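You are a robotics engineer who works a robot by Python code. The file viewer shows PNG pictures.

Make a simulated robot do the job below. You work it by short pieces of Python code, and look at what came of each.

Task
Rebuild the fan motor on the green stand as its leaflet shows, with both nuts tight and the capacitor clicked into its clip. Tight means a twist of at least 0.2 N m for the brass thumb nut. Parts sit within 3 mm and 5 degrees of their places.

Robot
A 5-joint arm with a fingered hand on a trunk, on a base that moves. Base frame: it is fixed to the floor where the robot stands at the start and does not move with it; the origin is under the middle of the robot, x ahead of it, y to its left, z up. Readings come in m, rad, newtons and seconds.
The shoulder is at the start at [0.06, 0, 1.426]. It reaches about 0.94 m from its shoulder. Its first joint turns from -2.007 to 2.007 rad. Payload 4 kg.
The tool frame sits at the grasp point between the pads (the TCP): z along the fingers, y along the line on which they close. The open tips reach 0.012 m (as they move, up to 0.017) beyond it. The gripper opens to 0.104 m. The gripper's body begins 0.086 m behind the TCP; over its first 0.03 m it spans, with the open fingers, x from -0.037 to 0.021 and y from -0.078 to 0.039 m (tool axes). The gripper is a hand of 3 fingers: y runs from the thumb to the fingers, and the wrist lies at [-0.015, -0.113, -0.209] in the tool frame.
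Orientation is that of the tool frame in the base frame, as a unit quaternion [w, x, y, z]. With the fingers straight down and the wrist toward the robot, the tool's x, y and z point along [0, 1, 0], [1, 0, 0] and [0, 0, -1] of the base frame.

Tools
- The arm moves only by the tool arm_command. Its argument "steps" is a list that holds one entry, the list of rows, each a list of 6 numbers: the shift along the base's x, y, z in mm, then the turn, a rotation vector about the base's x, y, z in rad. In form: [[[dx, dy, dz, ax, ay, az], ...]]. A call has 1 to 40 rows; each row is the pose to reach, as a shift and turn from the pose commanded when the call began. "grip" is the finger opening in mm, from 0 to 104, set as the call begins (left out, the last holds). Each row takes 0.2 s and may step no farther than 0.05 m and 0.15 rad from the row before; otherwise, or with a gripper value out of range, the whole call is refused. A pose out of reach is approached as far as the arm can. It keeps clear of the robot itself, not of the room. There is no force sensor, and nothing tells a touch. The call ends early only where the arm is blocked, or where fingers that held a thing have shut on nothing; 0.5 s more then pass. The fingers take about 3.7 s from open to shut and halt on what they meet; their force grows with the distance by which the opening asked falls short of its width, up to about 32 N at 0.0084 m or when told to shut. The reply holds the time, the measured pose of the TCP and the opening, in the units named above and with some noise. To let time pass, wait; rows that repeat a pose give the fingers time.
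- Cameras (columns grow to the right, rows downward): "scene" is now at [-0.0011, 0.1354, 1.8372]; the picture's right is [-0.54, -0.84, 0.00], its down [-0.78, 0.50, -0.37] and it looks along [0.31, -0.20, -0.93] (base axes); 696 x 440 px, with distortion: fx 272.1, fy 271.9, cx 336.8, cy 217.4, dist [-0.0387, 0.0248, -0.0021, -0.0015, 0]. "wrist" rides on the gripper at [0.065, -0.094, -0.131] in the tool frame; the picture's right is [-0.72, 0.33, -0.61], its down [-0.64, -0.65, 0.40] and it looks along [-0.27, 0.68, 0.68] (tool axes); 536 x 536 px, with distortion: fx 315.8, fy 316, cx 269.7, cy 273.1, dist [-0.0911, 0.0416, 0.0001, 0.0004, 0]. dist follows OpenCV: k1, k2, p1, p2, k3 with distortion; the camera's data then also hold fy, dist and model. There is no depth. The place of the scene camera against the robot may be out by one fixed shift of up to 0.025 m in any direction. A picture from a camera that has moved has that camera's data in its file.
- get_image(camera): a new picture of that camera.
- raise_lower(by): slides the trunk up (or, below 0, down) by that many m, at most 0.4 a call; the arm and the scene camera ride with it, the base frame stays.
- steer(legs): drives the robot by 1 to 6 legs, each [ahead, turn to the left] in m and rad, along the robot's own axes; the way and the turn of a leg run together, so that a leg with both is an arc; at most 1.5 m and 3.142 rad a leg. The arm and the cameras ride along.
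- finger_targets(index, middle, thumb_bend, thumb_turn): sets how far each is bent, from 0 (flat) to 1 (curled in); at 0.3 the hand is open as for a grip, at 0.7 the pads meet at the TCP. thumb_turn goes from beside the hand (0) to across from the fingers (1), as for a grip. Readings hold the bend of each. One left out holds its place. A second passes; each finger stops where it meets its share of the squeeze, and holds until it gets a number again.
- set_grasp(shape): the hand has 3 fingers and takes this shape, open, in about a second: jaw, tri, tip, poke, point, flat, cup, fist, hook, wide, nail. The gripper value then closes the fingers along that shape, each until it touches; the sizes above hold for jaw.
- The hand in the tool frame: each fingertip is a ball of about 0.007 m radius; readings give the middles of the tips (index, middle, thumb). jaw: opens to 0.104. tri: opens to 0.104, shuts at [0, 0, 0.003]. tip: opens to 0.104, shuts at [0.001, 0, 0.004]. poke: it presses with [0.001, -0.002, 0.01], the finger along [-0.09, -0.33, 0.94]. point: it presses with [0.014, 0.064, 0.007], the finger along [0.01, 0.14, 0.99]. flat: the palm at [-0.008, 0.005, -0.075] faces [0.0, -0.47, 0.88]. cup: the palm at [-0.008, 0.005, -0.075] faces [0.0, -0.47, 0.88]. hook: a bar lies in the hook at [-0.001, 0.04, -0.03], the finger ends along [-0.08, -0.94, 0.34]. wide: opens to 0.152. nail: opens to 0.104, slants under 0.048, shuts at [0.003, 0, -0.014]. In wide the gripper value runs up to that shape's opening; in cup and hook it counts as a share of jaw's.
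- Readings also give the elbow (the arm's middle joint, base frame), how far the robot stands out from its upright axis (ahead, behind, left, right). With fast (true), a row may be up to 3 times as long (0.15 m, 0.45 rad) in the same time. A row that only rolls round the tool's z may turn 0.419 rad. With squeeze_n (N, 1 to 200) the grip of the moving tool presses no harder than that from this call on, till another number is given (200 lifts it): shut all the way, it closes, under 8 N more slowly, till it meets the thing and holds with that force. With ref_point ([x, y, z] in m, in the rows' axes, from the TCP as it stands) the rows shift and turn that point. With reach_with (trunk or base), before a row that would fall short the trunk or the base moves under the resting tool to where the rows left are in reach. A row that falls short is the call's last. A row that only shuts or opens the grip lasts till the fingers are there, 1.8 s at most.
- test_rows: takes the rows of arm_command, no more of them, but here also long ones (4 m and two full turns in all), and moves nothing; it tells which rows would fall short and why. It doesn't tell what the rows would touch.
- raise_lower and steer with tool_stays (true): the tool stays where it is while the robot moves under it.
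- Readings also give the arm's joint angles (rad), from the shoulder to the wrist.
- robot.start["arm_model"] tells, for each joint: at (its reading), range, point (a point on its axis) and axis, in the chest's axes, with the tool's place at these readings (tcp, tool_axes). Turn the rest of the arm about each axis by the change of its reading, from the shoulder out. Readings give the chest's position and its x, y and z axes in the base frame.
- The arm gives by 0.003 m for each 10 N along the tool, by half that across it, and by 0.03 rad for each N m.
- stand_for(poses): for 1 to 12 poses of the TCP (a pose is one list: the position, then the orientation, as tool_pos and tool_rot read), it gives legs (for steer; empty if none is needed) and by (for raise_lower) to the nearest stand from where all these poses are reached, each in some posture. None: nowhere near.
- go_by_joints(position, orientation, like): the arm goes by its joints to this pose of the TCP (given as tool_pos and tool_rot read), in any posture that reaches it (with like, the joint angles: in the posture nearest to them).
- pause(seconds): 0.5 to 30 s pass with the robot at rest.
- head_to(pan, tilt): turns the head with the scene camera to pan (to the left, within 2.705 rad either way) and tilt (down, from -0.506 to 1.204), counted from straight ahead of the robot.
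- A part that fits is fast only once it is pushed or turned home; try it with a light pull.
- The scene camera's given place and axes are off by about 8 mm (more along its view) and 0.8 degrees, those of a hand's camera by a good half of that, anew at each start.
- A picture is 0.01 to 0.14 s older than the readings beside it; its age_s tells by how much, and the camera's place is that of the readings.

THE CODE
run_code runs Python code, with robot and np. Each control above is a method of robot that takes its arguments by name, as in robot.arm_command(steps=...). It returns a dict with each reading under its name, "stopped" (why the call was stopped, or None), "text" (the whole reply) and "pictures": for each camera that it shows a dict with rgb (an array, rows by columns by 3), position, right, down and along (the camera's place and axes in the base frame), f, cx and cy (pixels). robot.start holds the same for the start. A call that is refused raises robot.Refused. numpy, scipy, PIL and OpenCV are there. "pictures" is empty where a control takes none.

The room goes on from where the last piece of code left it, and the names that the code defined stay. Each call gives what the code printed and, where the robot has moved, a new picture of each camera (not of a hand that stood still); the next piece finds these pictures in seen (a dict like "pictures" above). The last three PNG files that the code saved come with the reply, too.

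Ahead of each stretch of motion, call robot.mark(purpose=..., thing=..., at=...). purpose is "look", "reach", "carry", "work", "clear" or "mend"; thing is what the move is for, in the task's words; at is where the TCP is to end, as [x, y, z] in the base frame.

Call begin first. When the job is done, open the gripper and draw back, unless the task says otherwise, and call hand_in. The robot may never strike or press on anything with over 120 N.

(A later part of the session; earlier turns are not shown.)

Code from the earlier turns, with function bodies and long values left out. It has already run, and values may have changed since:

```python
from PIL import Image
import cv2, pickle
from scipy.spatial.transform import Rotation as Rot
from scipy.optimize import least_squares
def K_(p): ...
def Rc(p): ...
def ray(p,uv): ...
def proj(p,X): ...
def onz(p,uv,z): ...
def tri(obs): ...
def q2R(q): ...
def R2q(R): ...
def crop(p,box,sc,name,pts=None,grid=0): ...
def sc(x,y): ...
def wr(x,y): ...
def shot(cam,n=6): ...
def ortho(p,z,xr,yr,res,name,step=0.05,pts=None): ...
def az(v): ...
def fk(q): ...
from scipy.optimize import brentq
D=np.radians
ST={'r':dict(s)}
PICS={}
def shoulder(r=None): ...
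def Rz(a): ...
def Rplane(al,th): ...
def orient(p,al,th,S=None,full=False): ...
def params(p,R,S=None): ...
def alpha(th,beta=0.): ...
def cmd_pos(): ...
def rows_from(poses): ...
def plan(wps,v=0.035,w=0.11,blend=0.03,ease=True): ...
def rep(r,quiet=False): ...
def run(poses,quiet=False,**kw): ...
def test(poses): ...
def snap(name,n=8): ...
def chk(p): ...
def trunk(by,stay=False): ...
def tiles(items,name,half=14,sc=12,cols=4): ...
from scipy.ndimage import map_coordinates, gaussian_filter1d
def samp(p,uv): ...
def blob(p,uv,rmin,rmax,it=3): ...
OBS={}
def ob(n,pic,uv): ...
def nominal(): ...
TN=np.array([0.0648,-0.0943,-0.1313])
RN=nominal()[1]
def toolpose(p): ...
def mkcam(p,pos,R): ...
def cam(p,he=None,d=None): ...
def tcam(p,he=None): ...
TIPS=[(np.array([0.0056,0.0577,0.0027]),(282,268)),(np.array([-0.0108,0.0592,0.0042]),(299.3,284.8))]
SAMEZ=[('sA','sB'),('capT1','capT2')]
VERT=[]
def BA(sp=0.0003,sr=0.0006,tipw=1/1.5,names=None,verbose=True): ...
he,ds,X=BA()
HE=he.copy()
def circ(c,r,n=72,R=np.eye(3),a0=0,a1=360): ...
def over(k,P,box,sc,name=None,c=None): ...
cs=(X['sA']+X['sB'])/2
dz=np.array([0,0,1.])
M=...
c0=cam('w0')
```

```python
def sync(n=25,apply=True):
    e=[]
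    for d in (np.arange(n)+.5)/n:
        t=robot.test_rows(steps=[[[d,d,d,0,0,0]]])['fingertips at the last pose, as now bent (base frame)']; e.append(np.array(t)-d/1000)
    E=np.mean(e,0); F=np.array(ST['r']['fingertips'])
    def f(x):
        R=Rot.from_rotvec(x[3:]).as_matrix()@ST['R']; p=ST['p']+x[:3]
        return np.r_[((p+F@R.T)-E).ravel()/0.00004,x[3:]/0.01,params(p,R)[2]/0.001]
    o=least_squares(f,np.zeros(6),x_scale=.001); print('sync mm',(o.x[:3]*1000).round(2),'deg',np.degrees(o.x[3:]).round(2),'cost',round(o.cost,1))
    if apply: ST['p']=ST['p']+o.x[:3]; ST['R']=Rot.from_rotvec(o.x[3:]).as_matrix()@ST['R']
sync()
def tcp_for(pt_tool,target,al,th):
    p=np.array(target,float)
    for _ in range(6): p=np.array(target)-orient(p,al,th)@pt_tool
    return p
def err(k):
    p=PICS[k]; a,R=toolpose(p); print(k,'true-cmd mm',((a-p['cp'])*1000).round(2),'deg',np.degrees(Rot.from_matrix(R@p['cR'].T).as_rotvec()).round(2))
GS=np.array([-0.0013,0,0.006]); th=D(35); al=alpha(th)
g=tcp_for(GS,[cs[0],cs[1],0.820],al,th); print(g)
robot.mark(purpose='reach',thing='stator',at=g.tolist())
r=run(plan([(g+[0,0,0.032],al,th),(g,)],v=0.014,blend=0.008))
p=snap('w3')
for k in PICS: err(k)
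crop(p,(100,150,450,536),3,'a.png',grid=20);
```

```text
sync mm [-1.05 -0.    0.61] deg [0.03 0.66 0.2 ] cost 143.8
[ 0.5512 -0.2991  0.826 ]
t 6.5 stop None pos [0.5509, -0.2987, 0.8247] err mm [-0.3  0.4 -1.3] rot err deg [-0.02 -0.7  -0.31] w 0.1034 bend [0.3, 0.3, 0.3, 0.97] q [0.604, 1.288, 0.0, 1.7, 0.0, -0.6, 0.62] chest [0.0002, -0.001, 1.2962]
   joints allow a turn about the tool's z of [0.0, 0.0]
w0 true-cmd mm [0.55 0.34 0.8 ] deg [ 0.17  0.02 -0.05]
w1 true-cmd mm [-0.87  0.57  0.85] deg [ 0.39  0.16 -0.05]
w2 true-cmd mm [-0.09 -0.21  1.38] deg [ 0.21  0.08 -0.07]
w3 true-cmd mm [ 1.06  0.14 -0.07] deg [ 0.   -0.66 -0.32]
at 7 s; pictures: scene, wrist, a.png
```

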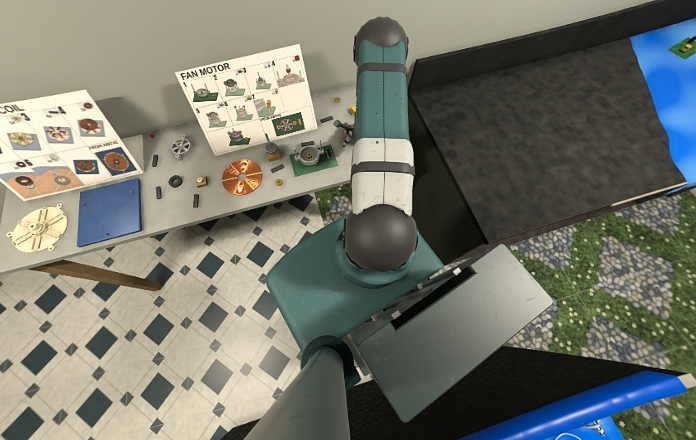

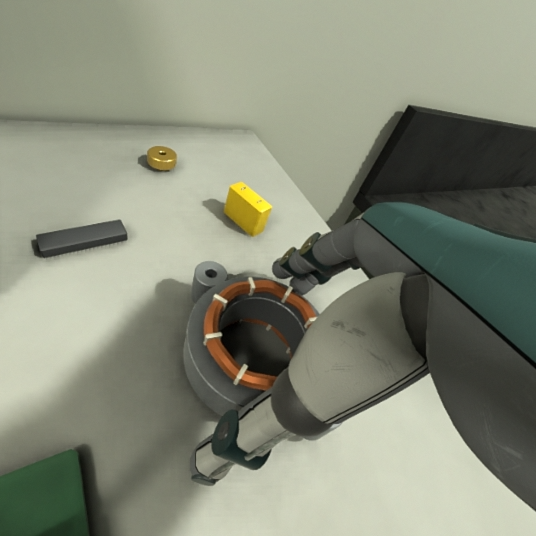

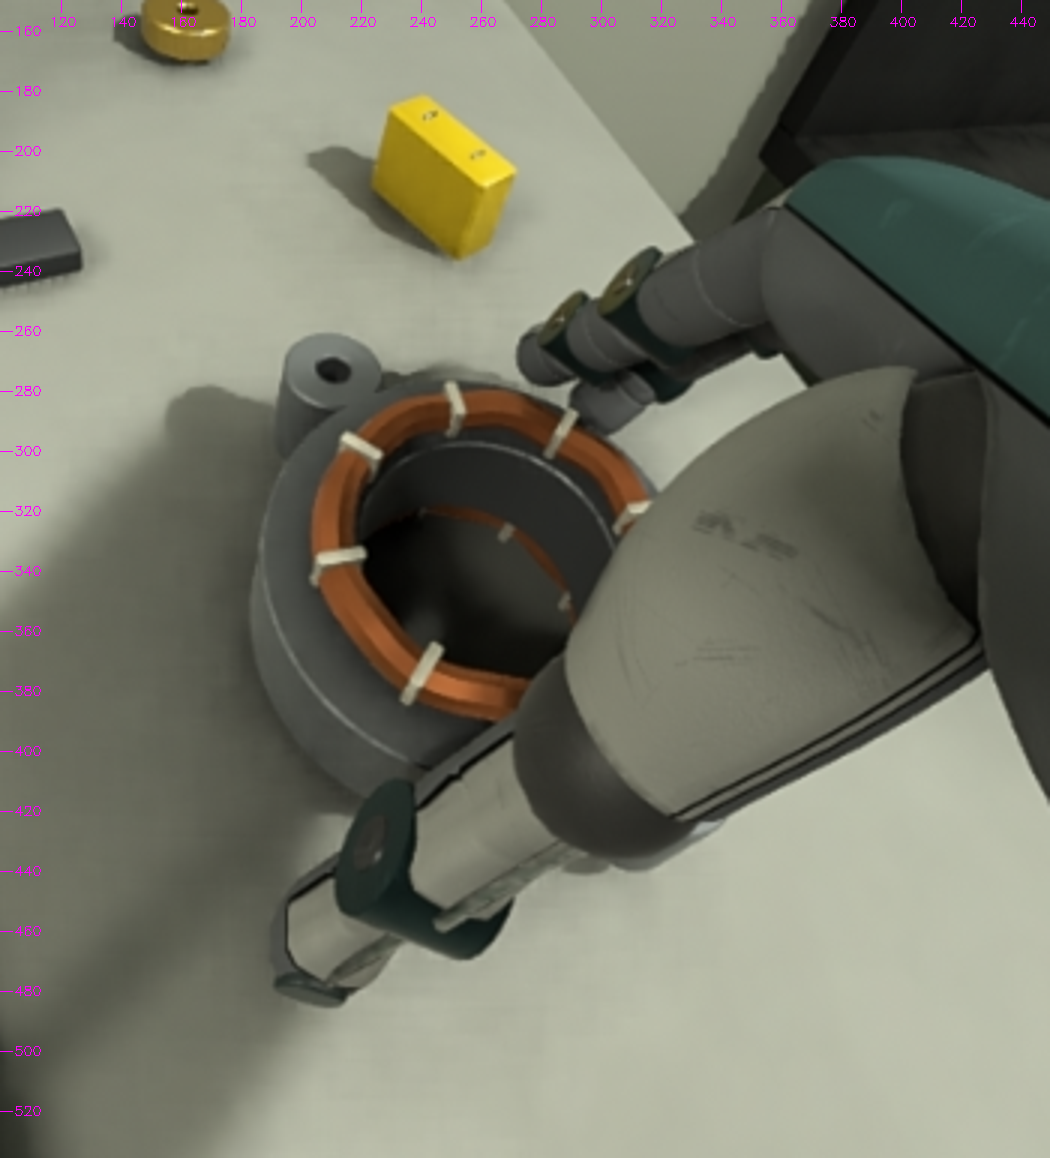

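```python
ST['R']=Rot.from_rotvec(-D([0.03,0.66,0.2])).as_matrix()@ST['R']
def tipsE(n=20):
    return np.mean([np.array(robot.test_rows(steps=[[[d,d,d,0,0,0]]])['fingertips at the last pose, as now bent (base frame)'])-d/1000 for d in (np.arange(n)+.5)/n],0)
print((tipsE()-ST['p'])@ST['R'],params(ST['p'],ST['R']))
c,e=blob('w3',(210.7,273),3,8); ob('sA','w3',c); print(c,e)
for n in ('nutF','capT1','capT2','cap4','sA'): print(n,proj(cam('w3'),X[n]))
tiles([('w3',proj(cam('w3'),X[n])[0]) for n in ('nutF','capT1','capT2','cap4','sA')],'b.png',cols=3)
def grip(w,n=1,**kw): return run([(ST['p'],ST['R'])]*n,grip=w,**kw)
r=grip(0,squeeze_n=4); print(r['fingertips'])
p=snap('w4'); err('w4')
crop(p,(100,150,450,536),3,'a.png',grid=20);
```

```text
[[ 0.006   0.058   0.0034]
 [-0.0111  0.059   0.0044]
 [-0.     -0.059   0.0024]] (np.float64(0.7535504948654614), 0.6165070810458216, 0.0030761342686677472)
[210.6631 273.0158] [ 8.3 12. ]
nutF [[163.175  153.7079]]
capT1 [[244.0897 189.4224]]
capT2 [[259.9211 202.5945]]
cap4 [[261.5386 213.9123]]
sA [[212.0447 274.7293]]
t 8.1 stop None pos [0.5508, -0.2988, 0.8246] err mm [-0.4  0.3 -1.4] rot err deg [ 0.01 -0.04 -0.11] w 0.0715 bend [0.41, 0.41, 0.44, 0.99] q [0.604, 1.288, 0.0, 1.7, 0.0, -0.6, 0.62] chest [0.0003, -0.0011, 1.2962]
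   joints allow a turn about the tool's z of [0.0, 0.0]
[[0.0053, 0.0451, 0.0043], [-0.011, 0.0452, 0.004], [0.0001, -0.0428, 0.0039]]
w4 true-cmd mm [ 0.92  0.02 -0.06] deg [ 0.03  0.01 -0.12]
at 8 s; pictures: scene, wrist, b.png, a.png
```

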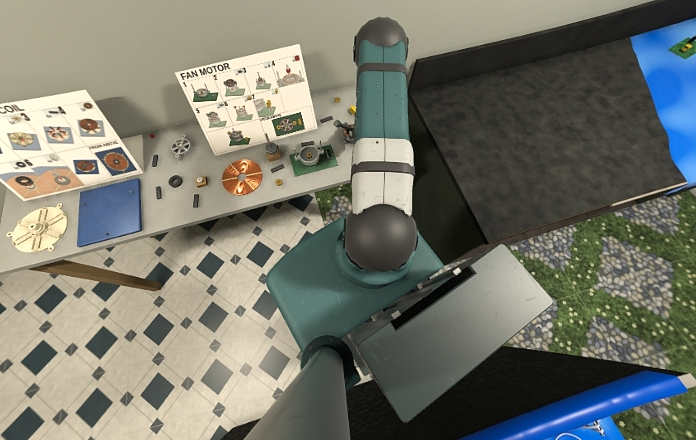

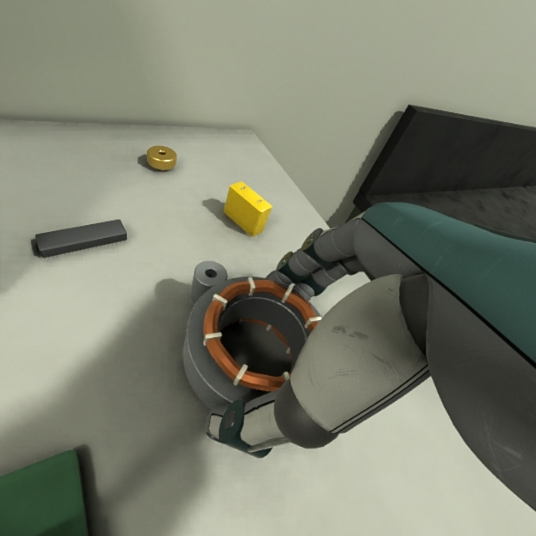

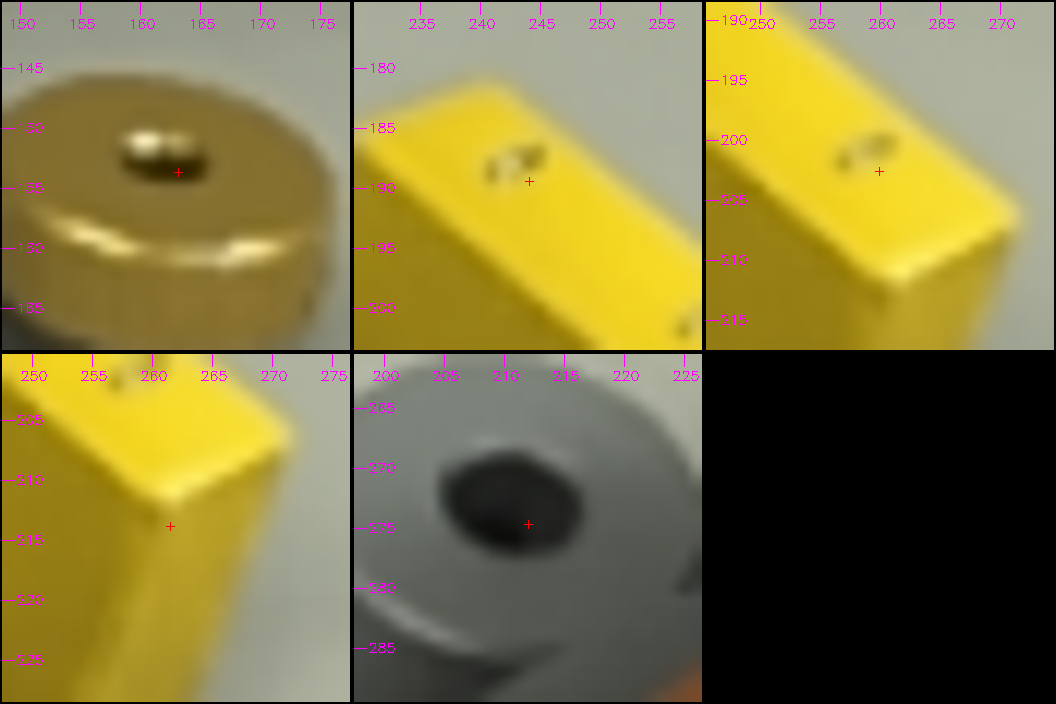

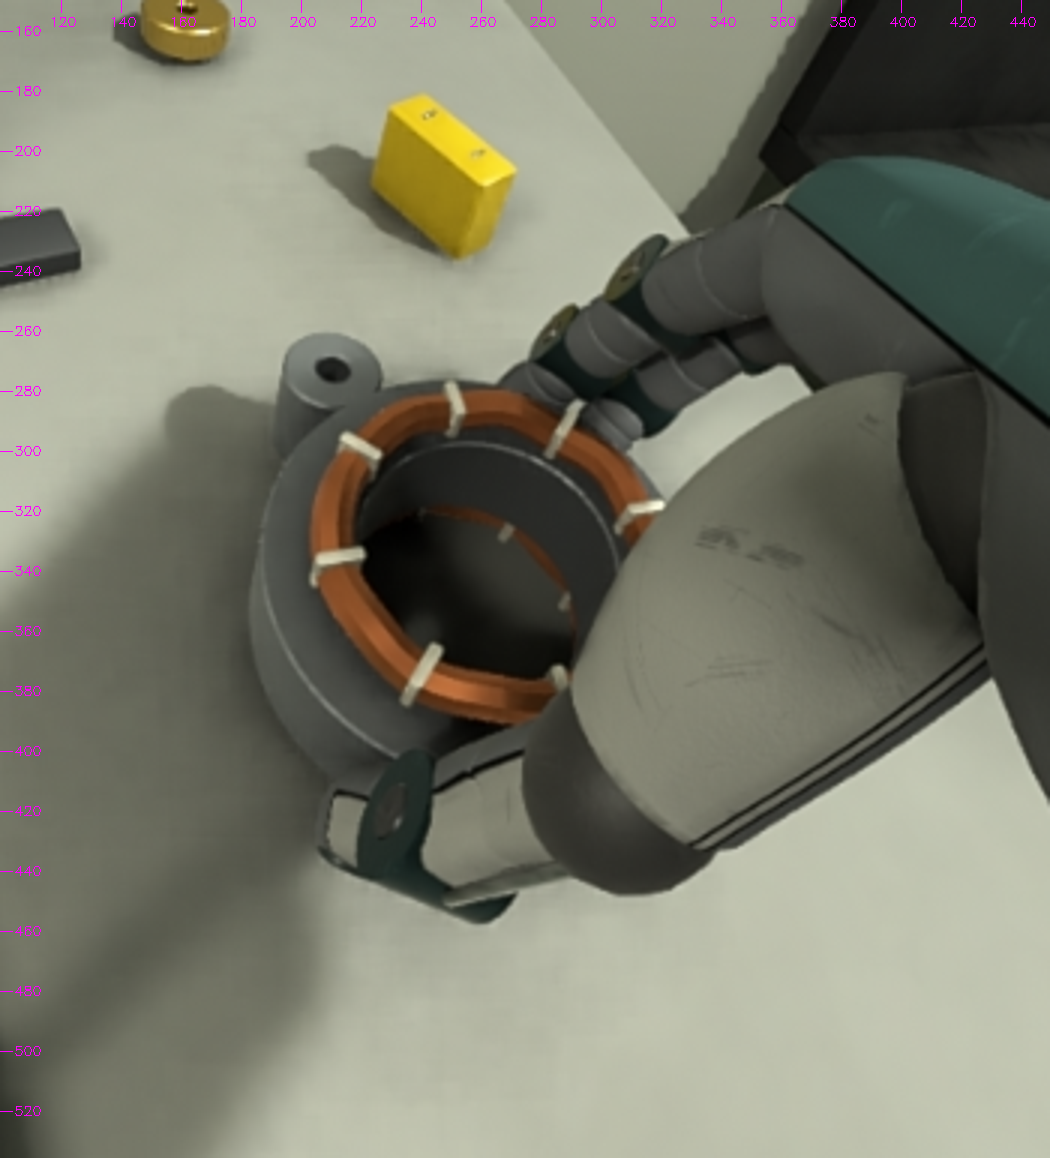

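```python
def sync(n=20,apply=True):
    E=tipsE(n); F=np.round(np.array(ST['r']['fingertips']),3)
    def f(x):
        R=Rot.from_rotvec(x[3:]).as_matrix()@ST['R']; p=ST['p']+x[:3]
        return np.r_[((p+F@R.T)-E).ravel()/0.00003,x[3:]/0.01,params(p,R)[2]/0.003]
    o=least_squares(f,np.zeros(6),x_scale=.001); print('sync mm',(o.x[:3]*1000).round(2),'deg',np.degrees(o.x[3:]).round(2),'cost',round(o.cost,1))
    if apply: ST['p']=ST['p']+o.x[:3]; ST['R']=Rot.from_rotvec(o.x[3:]).as_matrix()@ST['R']
sync(apply=False)
ob('nutF','w3',(162,152.4));ob('capT1','w3',(243,188));ob('capT2','w3',(258.9,201.1));ob('cap4','w3',(260.8,212.3))
def turn_path(pt,c,th0,th1,step=7,beta=0.,c1=None):
    n=int(np.ceil(abs(th1-th0)/step)); out=[]; c1=c if c1 is None else c1
    for u in np.linspace(0,1,n+1)[1:]:
        th=D(th0+(th1-th0)*u); al=alpha(th,beta); p=tcp_for(pt,np.array(c)*(1-u)+np.array(c1)*u,al,th); out.append((p,orient(p,al,th)))
    return out
GS=np.array([-0.0013,0.001,0.004]); piv=ST['p']+ST['R']@GS
P=turn_path(GS,piv,35,3)
robot.mark(purpose='work',thing='stator',at=P[-1][0].tolist())
r=run(P); print(r['fingertips'],az(ST['R'][:,1]))
p=snap('w5'); err('w5')
over('w5',[circ(cs,.039),circ(cs,.0235),circ(cs,.047,37)],(100,150,450,536),3,'a.png');
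```

```text
sync mm [ 0.32 -0.29  0.19] deg [0.33 0.41 0.5 ] cost 661.1
t 9.9 stop None pos [0.5533, -0.2993, 0.8252] err mm [ 1.4 -1.  -0.7] rot err deg [ 0.13 -0.06  0.09] w 0.0704 bend [0.41, 0.41, 0.45, 0.99] q [0.574, 1.251, 0.0, 1.63, 0.0, -0.386, 0.054] chest [0.0002, -0.0012, 1.2962]
   joints allow a turn about the tool's z of [0.0, 0.0]
[[0.0053, 0.0451, 0.0043], [-0.011, 0.0452, 0.004], [0.0005, -0.0427, 0.0026]] -35.31829439788226
w5 true-cmd mm [2.48 0.01 2.02] deg [ 0.1 -0.1  0.1]
at 10 s; pictures: scene, wrist, a.png
```

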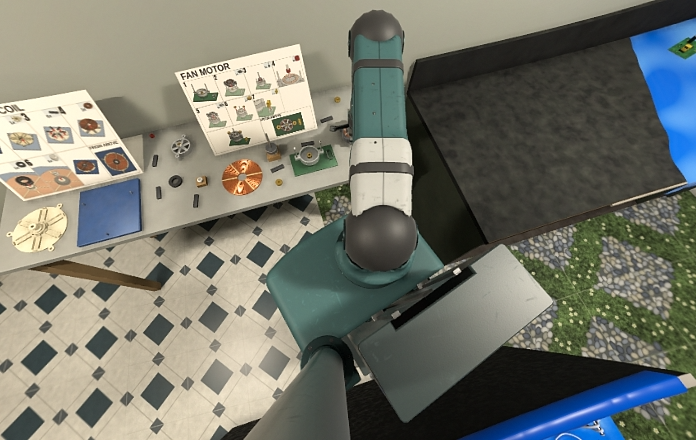

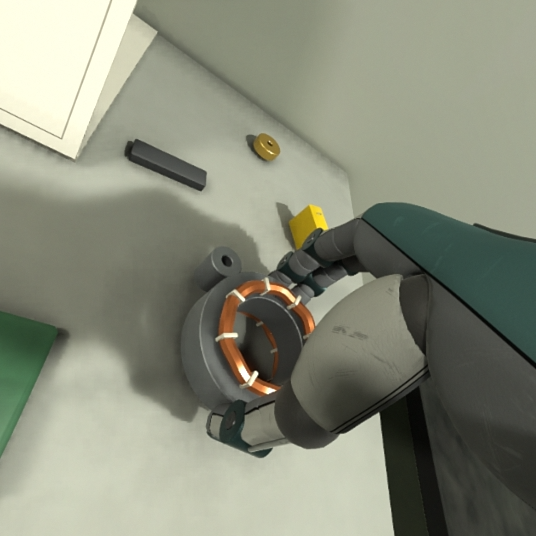

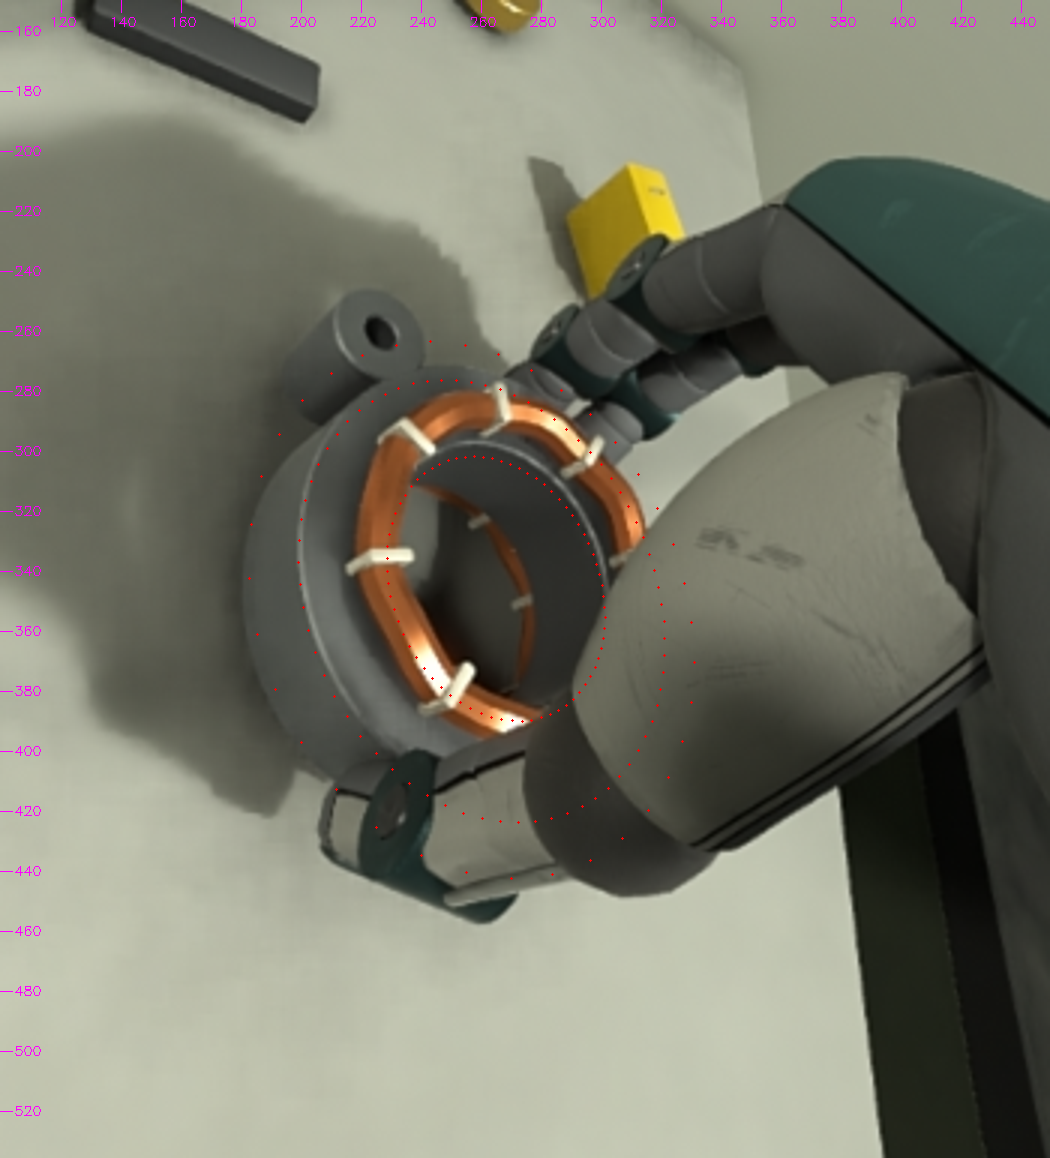

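```python
from scipy.ndimage import spline_filter
def prep(p):
    if '_sp' not in p: p['_sp']=[spline_filter(np.sqrt(np.clip(p['rgb'][...,c].astype(float),0,None)+10)*20,3) for c in range(3)]
    return p['_sp']
def samp2(p,uv): return np.stack([map_coordinates(ch,[uv[...,1],uv[...,0]],order=3,mode='nearest',prefilter=False) for ch in prep(p)],-1)
def arc(c,r,a0=0,a1=360,n=None):
    n=n or max(6,int(abs(a1-a0)/360*max(20,r*2500))); a=D(a0+(a1-a0)*(np.arange(n)+.5)/n)
    return np.hstack([np.array(c,float)+np.stack([r*np.cos(a),r*np.sin(a),0*a],1),np.stack([-np.sin(a),np.cos(a),0*a],1)])
def seg(a,b,n=10):
    a=np.array(a,float);b=np.array(b,float); u=((np.arange(n)+.5)/n)[:,None]
    return np.hstack([a+(b-a)*u,np.tile((b-a)/np.linalg.norm(b-a),(n,1))])
def xf(M,p,R): return np.hstack([M[:,:3]@R.T+p,M[:,3:]@R.T])
def inpoly(uv,polys):
    m=(uv[:,0]<3)|(uv[:,1]<3)|(uv[:,0]>532)|(uv[:,1]>532)
    for P in polys: m|=np.array([cv2.pointPolygonTest(np.array(P,np.float32),(float(u),float(v)),False)>=0 for u,v in uv])
    return m
def efit(views,x0,sig,ranges=(6,4,2.5,1.5,1.5),thr=2.0,quiet=False):
    # views: list of (cam, fn(x,cam)->Nx6, masks)
    x=np.array(x0,float); x0=x.copy(); sig=np.array(sig,float)
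    for Rg in ranges:
        T=[]
        for c,fn,mk in views:
            M=fn(x,c); uv=proj(c,M[:,:3]); t=proj(c,M[:,:3]+1e-4*M[:,3:])-uv; t/=np.linalg.norm(t,axis=1)[:,None]; nn=np.stack([-t[:,1],t[:,0]],1)
            rr=np.arange(-Rg-1.5,Rg+1.51,.1); pr=np.mean([samp2(c,uv[:,None]+j*t[:,None]+nn[:,None]*rr[None,:,None]) for j in(-.7,0,.7)],0)
            g=np.linalg.norm(gaussian_filter1d(pr,4,axis=1,order=1),axis=2)*10/np.sqrt(3)
            pk=np.zeros_like(g,bool); pk[:,1:-1]=(g[:,1:-1]>g[:,:-2])&(g[:,1:-1]>=g[:,2:]); pk&=(np.abs(rr)<=Rg)
            sc_=g*pk*np.exp(-.5*(rr/Rg)**2); j=sc_.argmax(1); ok=(sc_.max(1)>thr)&~inpoly(uv,mk)
            T.append((uv+nn*rr[j][:,None],nn,ok))
        def f(x): return np.concatenate([(((proj(c,fn(x,c)[:,:3])-e)*nn).sum(1))[ok]/.5 for (c,fn,mk),(e,nn,ok) in zip(views,T)]+[(x-x0)/sig])
        o=least_squares(f,x,x_scale=sig,loss='soft_l1' if Rg>3 else 'cauchy',f_scale=1.5); x=o.x
    sd=np.sqrt(np.diag(np.linalg.pinv(o.jac.T@o.jac)))
    if not quiet: print('efit n',sum(t[2].sum() for t in T),'of',sum(len(t[2]) for t in T),'med px',round(float(np.median(np.abs(o.fun[:-len(x)]))*.5),2))
    return x,sd
def pose_R(x): return Rot.from_rotvec([x[3],x[4],0]).as_matrix()@Rz(x[5])
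def stator_model(x0,c,dims=None,ears=(1,-1)):
    cl=pose_R(x0).T@(c['position']-x0[:3]); a=az(cl)
    def fn(x,c_):
        Ro,Rb,H,Re,Rh=SD if len(x)<7 else x[6:11]
        M=[arc([0,0,0],Ro,a-110,a+110,60),arc([0,0,-H],Ro,a-70,a+70,40),arc([0,0,0],Rb,a+110,a+250,30)]
        for e in ears:
            ce=np.array([.047*e,0,0]); b=90-90*e; ae=az(cl-ce)
            M+=[arc(ce,Re,b-130,b+130,24),arc(ce,Rh,n=20),arc(ce-[0,0,H],Re,ae-70,ae+70,10)]
        return xf(np.vstack(M),x[:3],pose_R(x))
    return fn
SD=[.039,.0235,.023,.009,.0033]
HAND_OPEN=[[(188,478),(190,448),(208,436),(228,406),(240,408),(268,385),(286,364),(330,300),(402,268),(536,268),(536,536),(470,470),(425,372),(326,432),(300,440),(272,455),(260,472),(230,470),(215,488)],[(269,262),(290,243),(318,229),(380,198),(536,240),(536,290),(330,290),(300,298),(286,288),(270,278)]]
HAND_ST=[[(203,436),(208,410),(235,396),(272,390),(290,372),(315,325),(360,280),(402,270),(536,268),(536,536),(470,470),(425,372),(335,440),(305,452),(285,444),(262,460)],[(263,278),(285,250),(318,225),(380,198),(536,240),(536,290),(330,295),(305,305),(286,290)]]
x0=np.r_[cs,0,0,D(-.6)]
V=[(cam(k,HE,ds[k]),stator_model(x0,cam(k)),HAND_OPEN) for k in('w0','w1','w2')]
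x,sd=efit(V,np.r_[x0,SD],[.001]*3+[.0001,.0001,.01]+[.001]*5,ranges=(2,1.5,1.5)); print(x,sd); SD=list(x[6:])
def fit_stator(k,x0,mask,ears=(1,),name='a.png',c=None,box=(160,220,350,450),sc=5,ranges=(6,4,2.5,1.5,1.5)):
    c=c or cam(k); fn=stator_model(x0,c,ears=ears); x,sd=efit([(c,fn,mask)],x0,[.005]*3+[.1]*3,ranges=ranges)
    print(k,x[:3],np.degrees(x[3:]).round(2),'sd',(sd[:3]*1000).round(2),np.degrees(sd[3:]).round(2)); over(k,[fn(x,c)[:,:3]],box,sc,name,c=c); return x
x4=fit_stator('w4',x0,HAND_ST,name='b.png')
x5=fit_stator('w5',np.r_[cs+[0.001,0,0.002],0,0,D(24)],HAND_ST)
```

```text
efit n 640 of 714 med px 0.28
[ 0.5523 -0.2988  0.8318 -0.      0.     -0.0098  0.039   0.023   0.0213  0.0095  0.0031] [0.     0.0001 0.0001 0.0001 0.0001 0.0009 0.     0.0001 0.0002 0.     0.    ]
efit n 127 of 184 med px 0.1
w4 [ 0.5531 -0.2982  0.8332] [-0.21  0.18 -0.56] sd [0.12 0.1  0.22] [0.19 0.23 0.15]
efit n 137 of 184 med px 0.1
w5 [ 0.5543 -0.2979  0.8337] [-0.18 -0.12 24.62] sd [0.11 0.12 0.22] [0.14 0.24 0.19]
at 10 s; pictures: b.png, a.png
```

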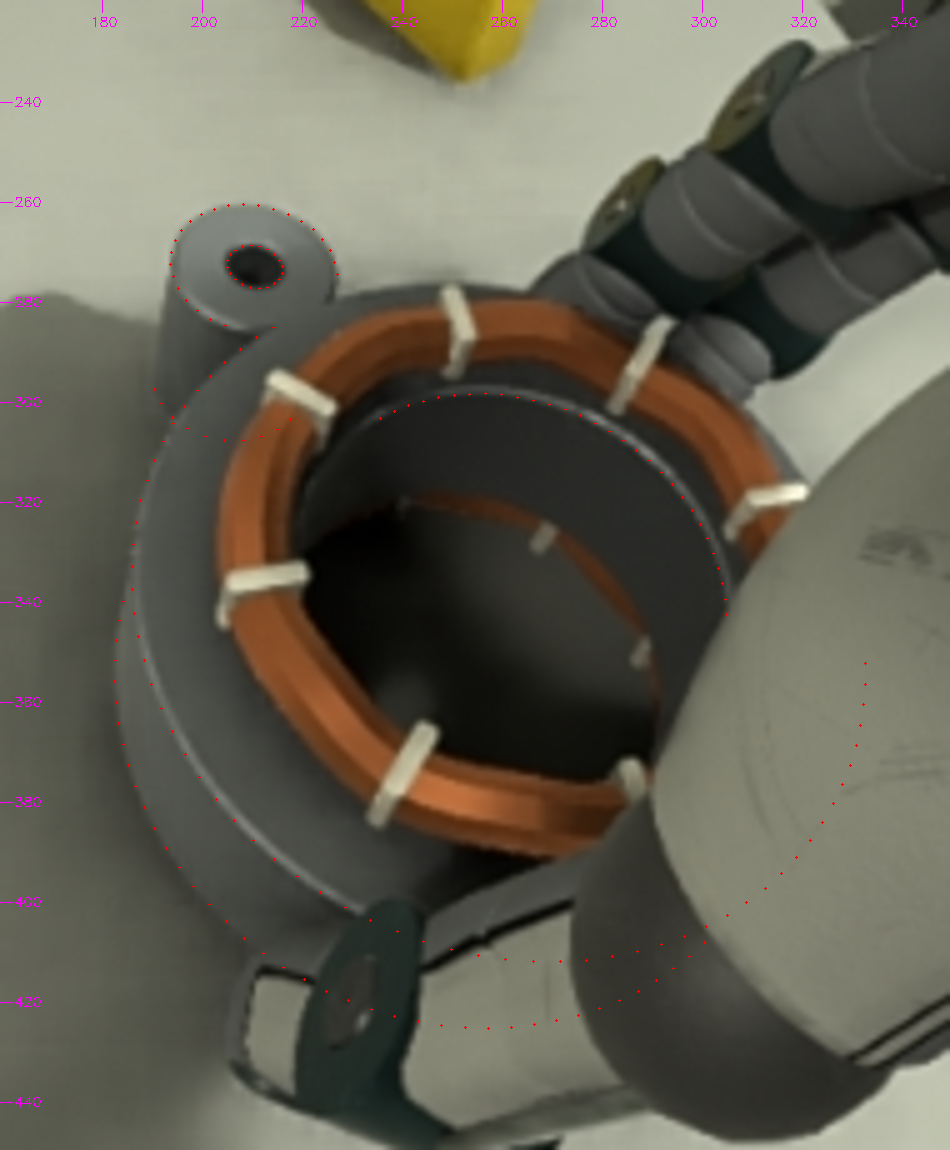

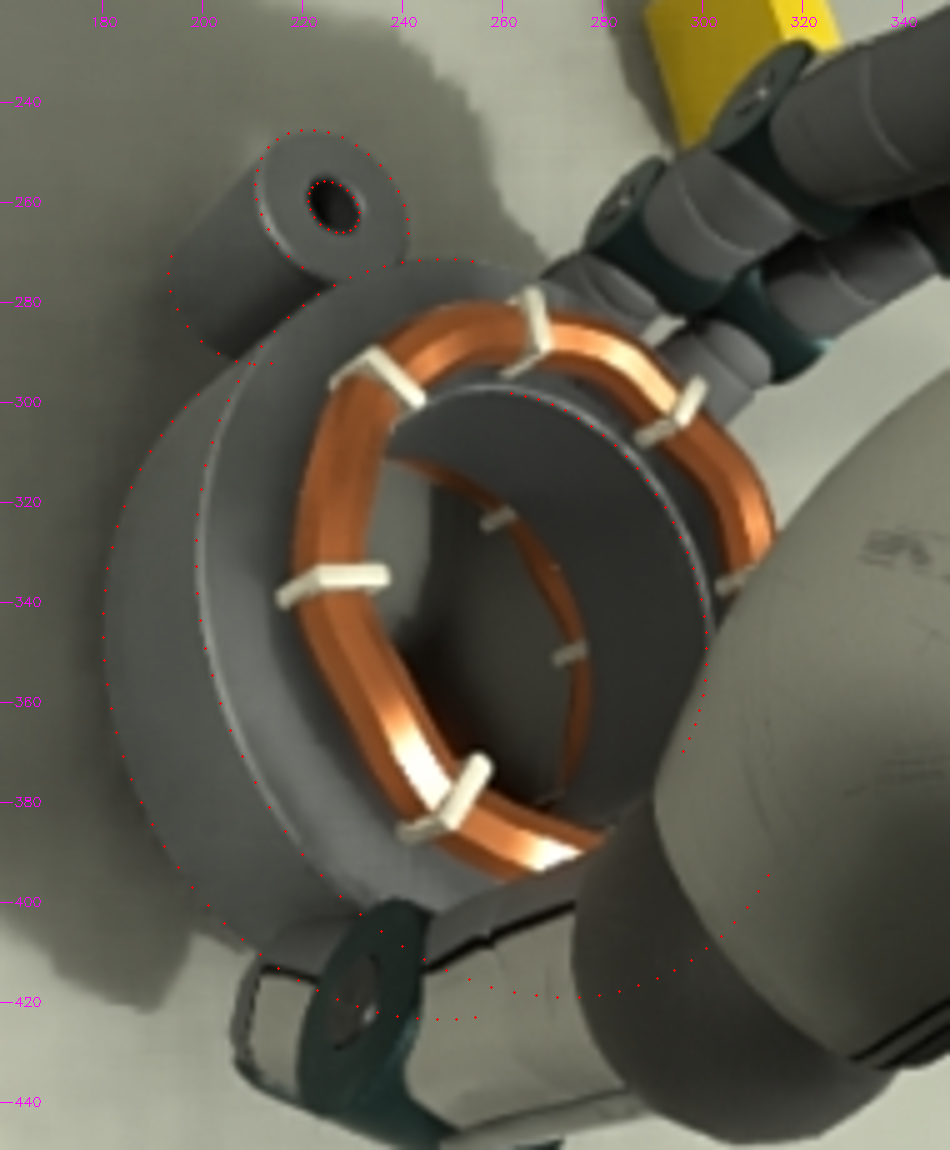

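```python
CM=np.array([0.5423,-0.1,0.853]); AZS=74.6
def yaz(th,c): 
    al=alpha(D(th)); p=tcp_for(GS,c,al,D(th)); return az(orient(p,al,D(th))[:,1])
off=24.62-yaz(3,piv); thf=brentq(lambda t:yaz(t,CM)+off-0.5-AZS,-60,0); print(thf,off,yaz(thf,CM)-yaz(thf,piv))
P=turn_path(GS,piv,3,thf)
robot.mark(purpose='work',thing='stator',at=P[-1][0].tolist())
r=run(P); print(r['fingertips'],az(ST['R'][:,1]))
p=snap('w6'); err('w6')
x6=fit_stator('w6',np.r_[x5[:3],0,0,D(yaz(thf,piv)+off-.5)],HAND_ST)
crop(p,(0,0,536,536),2,'b.png',grid=50);
```

```text
-33.1255543365364 59.93829439788226 19.785711728204756
t 11.6 stop None pos [0.5511, -0.2968, 0.8247] err mm [-0.2  0.3 -0.4] rot err deg [-0.18 -0.09  0.19] w 0.0744 bend [0.4, 0.41, 0.42, 0.99] q [0.531, 1.262, 0.0, 1.672, 0.0, -0.527, -0.579] chest [0.0002, -0.0009, 1.2962]
   joints allow a turn about the tool's z of [0.0, 0.0]
[[0.0053, 0.0451, 0.0043], [-0.011, 0.0452, 0.004], [0.0002, -0.0428, 0.0031]] -4.624006126087017
w6 true-cmd mm [1.67 0.57 0.46] deg [-0.01 -0.11  0.05]
efit n 141 of 184 med px 0.3
w6 [ 0.5513 -0.295   0.8341] [-0.89  1.44 50.96] sd [0.23 0.19 0.25] [0.16 0.31 0.34]
at 12 s; pictures: scene, wrist, a.png, b.png
```

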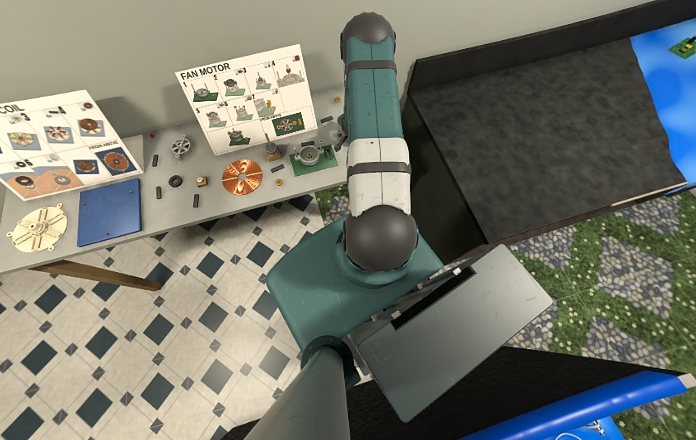

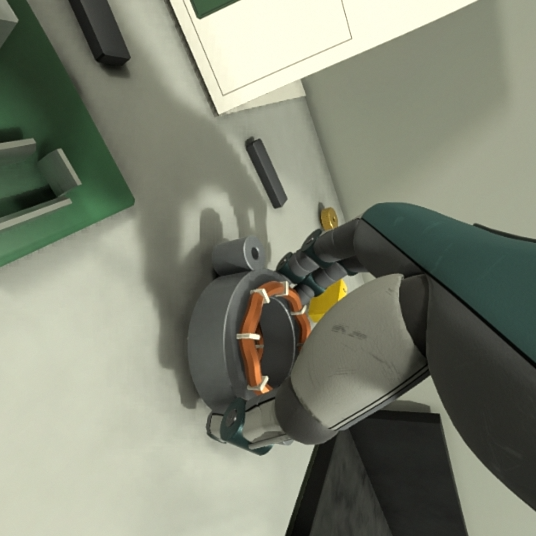

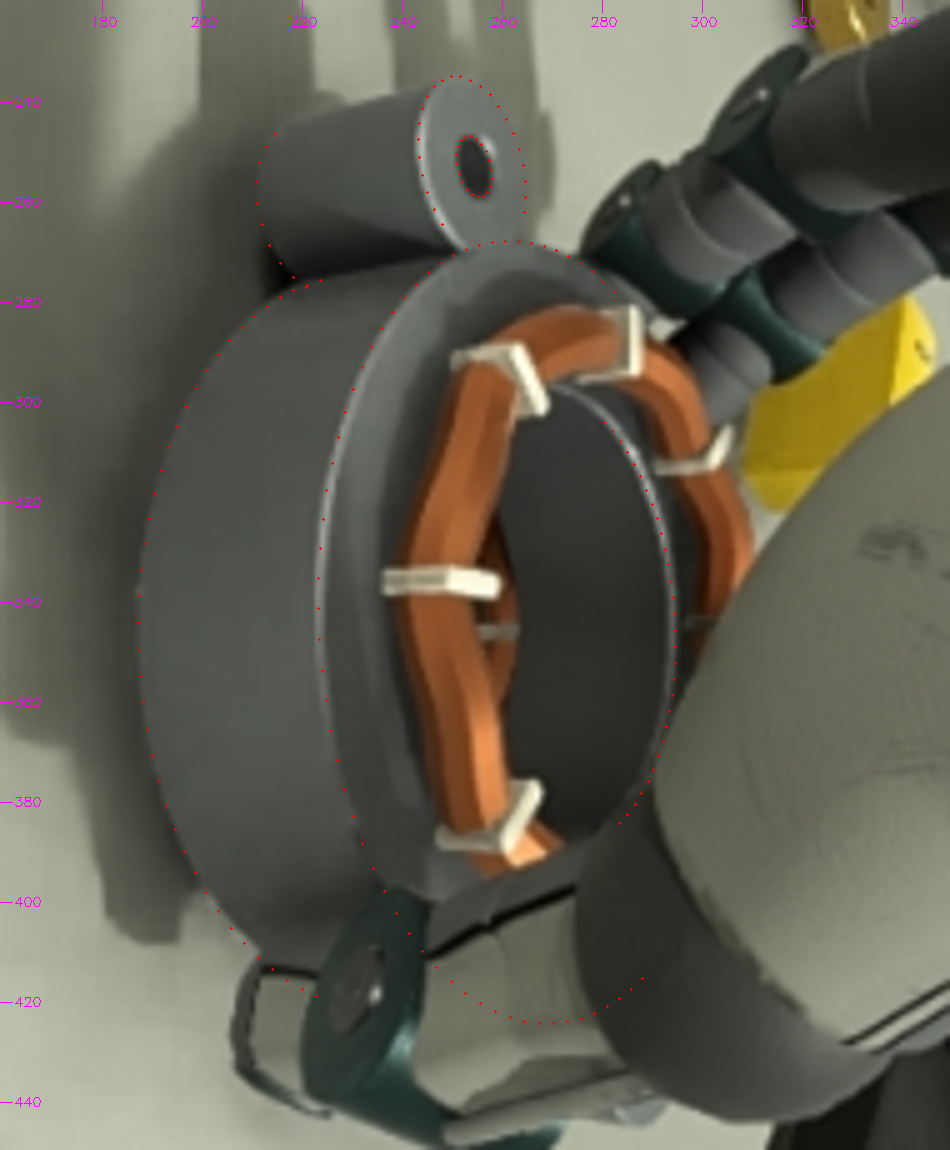

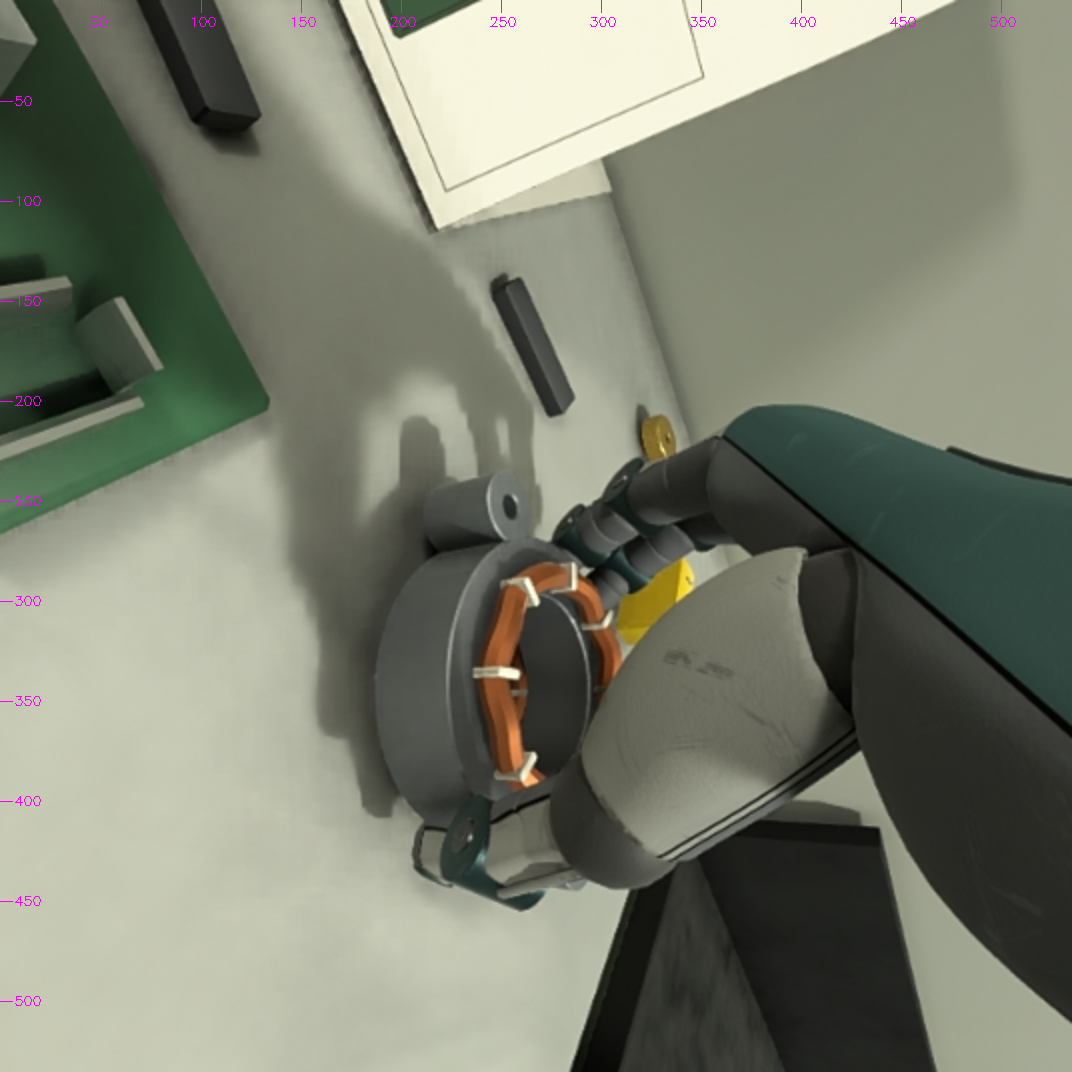

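```python
def line_fit(p,a,b,R=2.5,ridge=False):
    p=PICS[p] if isinstance(p,str) else p; a=np.array(a,float);b=np.array(b,float)
    for Rg in (R,1.5):
        n=max(6,int(np.linalg.norm(b-a))); t=(b-a)/np.linalg.norm(b-a); nn=np.array([-t[1],t[0]]); uv=a+(b-a)*np.linspace(0,1,n)[:,None]; rr=np.arange(-Rg-1,Rg+1.01,.05)
        pr=samp(p,uv[:,None]+nn*rr[None,:,None])
        g=gaussian_filter1d(pr.mean(2),12,axis=1,order=2) if ridge else np.linalg.norm(gaussian_filter1d(pr,8,axis=1,order=1),axis=2)
        if ridge: g=-gaussian_filter1d(pr.mean(2),8,axis=1)
        g[:,np.abs(rr)>Rg]=-1e9; o=rr[g.argmax(1)]; u=np.linspace(0,1,n)
        k=least_squares(lambda k:k[0]+k[1]*u-o,[np.median(o),0],loss='cauchy',f_scale=.3).x; a,b=a+nn*k[0],b+nn*(k[0]+k[1])
    return a,b
def corner(p,c,e1,e2,ridge=False,skip=3,R=2.5):
    c=np.array(c,float); L=[]
    for e in(e1,e2):
        e=np.array(e,float); a,b=line_fit(p,c+(e-c)/np.linalg.norm(e-c)*skip,e,R,ridge); L.append(np.cross([*a,1],[*b,1]))
    x=np.cross(*L); return x[:2]/x[2]
ob('Lbr','w6',corner('w6',(222.5,94),(200,42),(275,71.5),True))
ob('Lbr','w5',corner('w5',(62,138),(20,119),(76,88),True))
ob('Lbr','w0',corner('w0',(126.3,220.3),(100,206),(145,190),True))
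ob('Ltr','w6',corner('w6',(351.5,38),(343.5,5),(310,56),True))
ob('Ltr','w0',corner('w0',(155,173),(140,197.5),(128,154.5),True))
ob('Gbr','w6',corner('w6',(198,18.8),(191,3),(230,4.5)))
ob('Gbr','w0',corner('w0',(100.7,202.3),(80,190),(120,171.5)))
ob('stFR','w6',corner('w6',(135,203.5),(100,138),(80,229),skip=6))
ob('stFR','w5',corner('w5',(59,327),(10,314),(35,381),skip=6))
ob('stFR','w3',corner('w3',(78,449),(30,464.5),(86,510),skip=6))
ob('stFR','w0',corner('w0',(141.3,268),(122,257),(135,310),skip=4))
ob('nutF','w5',(269,143.5)); ob('capT1','w5',(318,213)); ob('nutF','w6',(333.5,219.3)); ob('capT1','w6',(344.3,290))
tiles([(k,v) for n in ('Lbr','Ltr','Gbr','stFR') for k,v in sorted(OBS[n].items())]+[(k,OBS[n][k]) for n in('nutF','capT1') for k in('w5','w6')],'a.png',cols=4,sc=10)
```

```text
at 12 s; pictures: a.png
```

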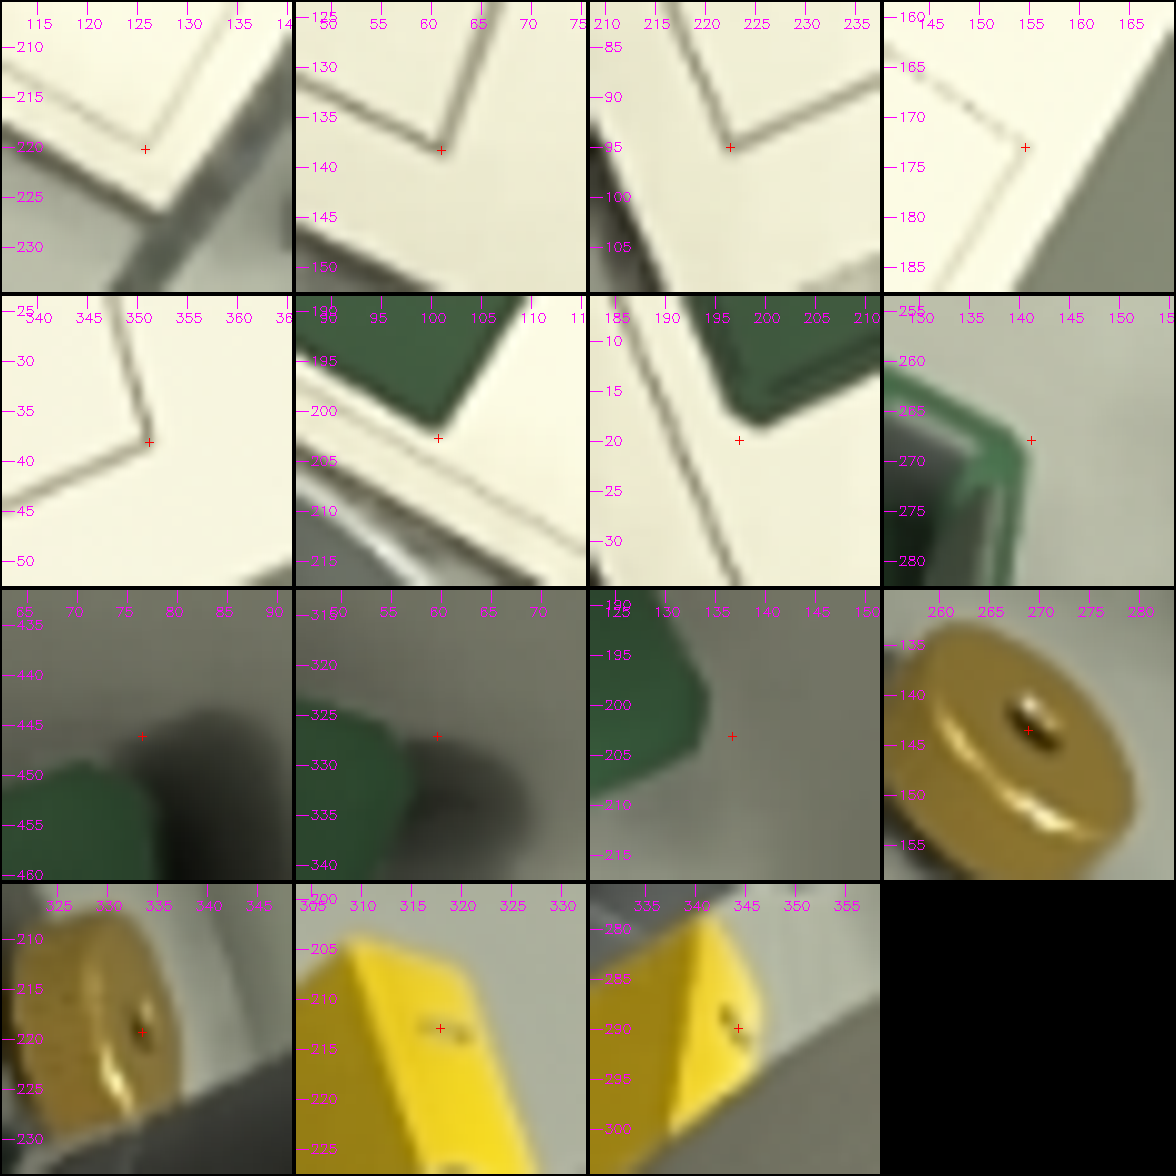

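```python
ob('nutF','w5',(269.4,142.9)); ob('capT1','w5',(318.4,213.0)); ob('nutF','w6',(333.7,218.6)); ob('capT1','w6',(344.1,289.9)); OBS.pop('stFR')
he,ds,X=BA(sp=0.0007,sr=0.0015); HE=he.copy()
c=cam('w6',HE,ds['w6']); fn=stator_model(x6,c,ears=(1,))
x,sd=efit([(c,fn,HAND_ST)],np.r_[x6[:3],0,0,x6[5],SD],[.005]*3+[.002,.002,.1]+[.0001,.0003,.001,.0001,.0003],ranges=(4,2.5,1.5,1.5)); print(x,np.degrees(x[3:6]),np.degrees(sd[5]))
over('w6',[fn(x,c)[:,:3]],(160,220,350,450),5,'a.png',c=c)
c0=cam('w0',HE,ds['w0'])
for z in (0.85,0.855):
    a=onz(c0,(28,191.5),z);b=onz(c0,(119.3,242),z);print('studs',a,b,np.linalg.norm(a-b),az(a-b))
a,b=line_fit('w6',(5,264.5),(125,208)); print(az(onz(c,b,.802)-onz(c,a,.802)))
a,b=line_fit('w6',(30,8),(128,188)); print(az(onz(c,a,.805)-onz(c,b,.805)))
a,b=line_fit('w0',(5,266.5),(125,317.5)); print(az(onz(c0,a,.8)-onz(c0,b,.8)))
```

```text
cost 9.5 47 he mm [-0.2 -1.9  4.1] deg [0.6  0.37 0.07] sd [0.8 0.9 2.3] [0.17 0.16 0.24] tips [ 0.6  0.5 -0.3 -1. ]
w0 [ 0.01 -0.28  0.1 ] [-0.052 -0.015 -0.032]
w1 [ 0.11 -0.27  0.19] [-0.021 -0.008  0.072]
w2 [0.45 0.44 0.35] [ 0.    -0.033 -0.012]
w3 [-0.21 -0.03 -0.21] [ 0.004  0.005 -0.019]
w5 [-0.5  -0.04 -0.74] [ 0.037  0.042 -0.05 ]
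w6 [0.13 0.19 0.24] [ 0.014 -0.008  0.021]
sA [ 0.6004 -0.2997  0.8317] {'w1': [-0.1, 0.0], 'w2': [0.0, -0.1], 'w0': [0.1, 0.1], 'w3': [0.0, 0.0]}
sB [ 0.5065 -0.2988  0.8317] {'w1': [0.3, -0.1], 'w2': [-0.1, 0.1], 'w0': [-0.1, -0.1]}
nutF [ 0.7456 -0.3531  0.8144] {'w1': [-0.0, -0.1], 'w2': [-0.1, 0.1], 'w0': [0.1, -0.2], 'w3': [0.1, -0.0], 'w5': [0.1, 0.1], 'w6': [-0.1, -0.1]}
capT1 [ 0.6602 -0.3738  0.83  ] {'w0': [-0.2, 0.0], 'w1': [-0.2, -0.1], 'w2': [0.1, 0.0], 'w3': [0.1, -0.0], 'w5': [-0.2, 0.1], 'w6': [0.1, 0.1]}
capT2 [ 0.6422 -0.3751  0.83  ] {'w0': [0.0, 0.1], 'w1': [-0.2, 0.2], 'w2': [0.1, -0.2], 'w3': [0.0, 0.0]}
cap4 [ 0.6329 -0.3695  0.828 ] {'w0': [0.2, -0.1], 'w1': [0.2, 0.0], 'w2': [-0.0, -0.0], 'w3': [-0.1, 0.1]}
Lbr [ 0.6663 -0.1955  0.8136] {'w6': [-0.0, 0.0], 'w5': [-0.0, -0.0], 'w0': [0.0, 0.0]}
Ltr [ 0.7083 -0.2063  0.8884] {'w6': [0.0, 0.0], 'w0': [-0.0, 0.0]}
Gbr [ 0.6786 -0.1555  0.8164] {'w6': [0.0, -0.0], 'w0': [-0.1, 0.1]}
efit n 144 of 184 med px 0.11
[ 0.5541 -0.2971  0.8315  0.001  -0.0006  0.9086  0.0391  0.023   0.0215  0.0096  0.0031] [ 0.057  -0.0342 52.0569] 0.24933602734312896
studs [ 0.5616 -0.0564  0.85  ] [ 0.5359 -0.1486  0.85  ] 0.09567671134725284 74.39884517868916
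studs [ 0.5523 -0.0552  0.855 ] [ 0.5273 -0.1448  0.855 ] 0.0930264065902343 74.39884517868914
-15.327624825165534
74.1753489546568
74.27654640237944
at 12 s; pictures: a.png
```

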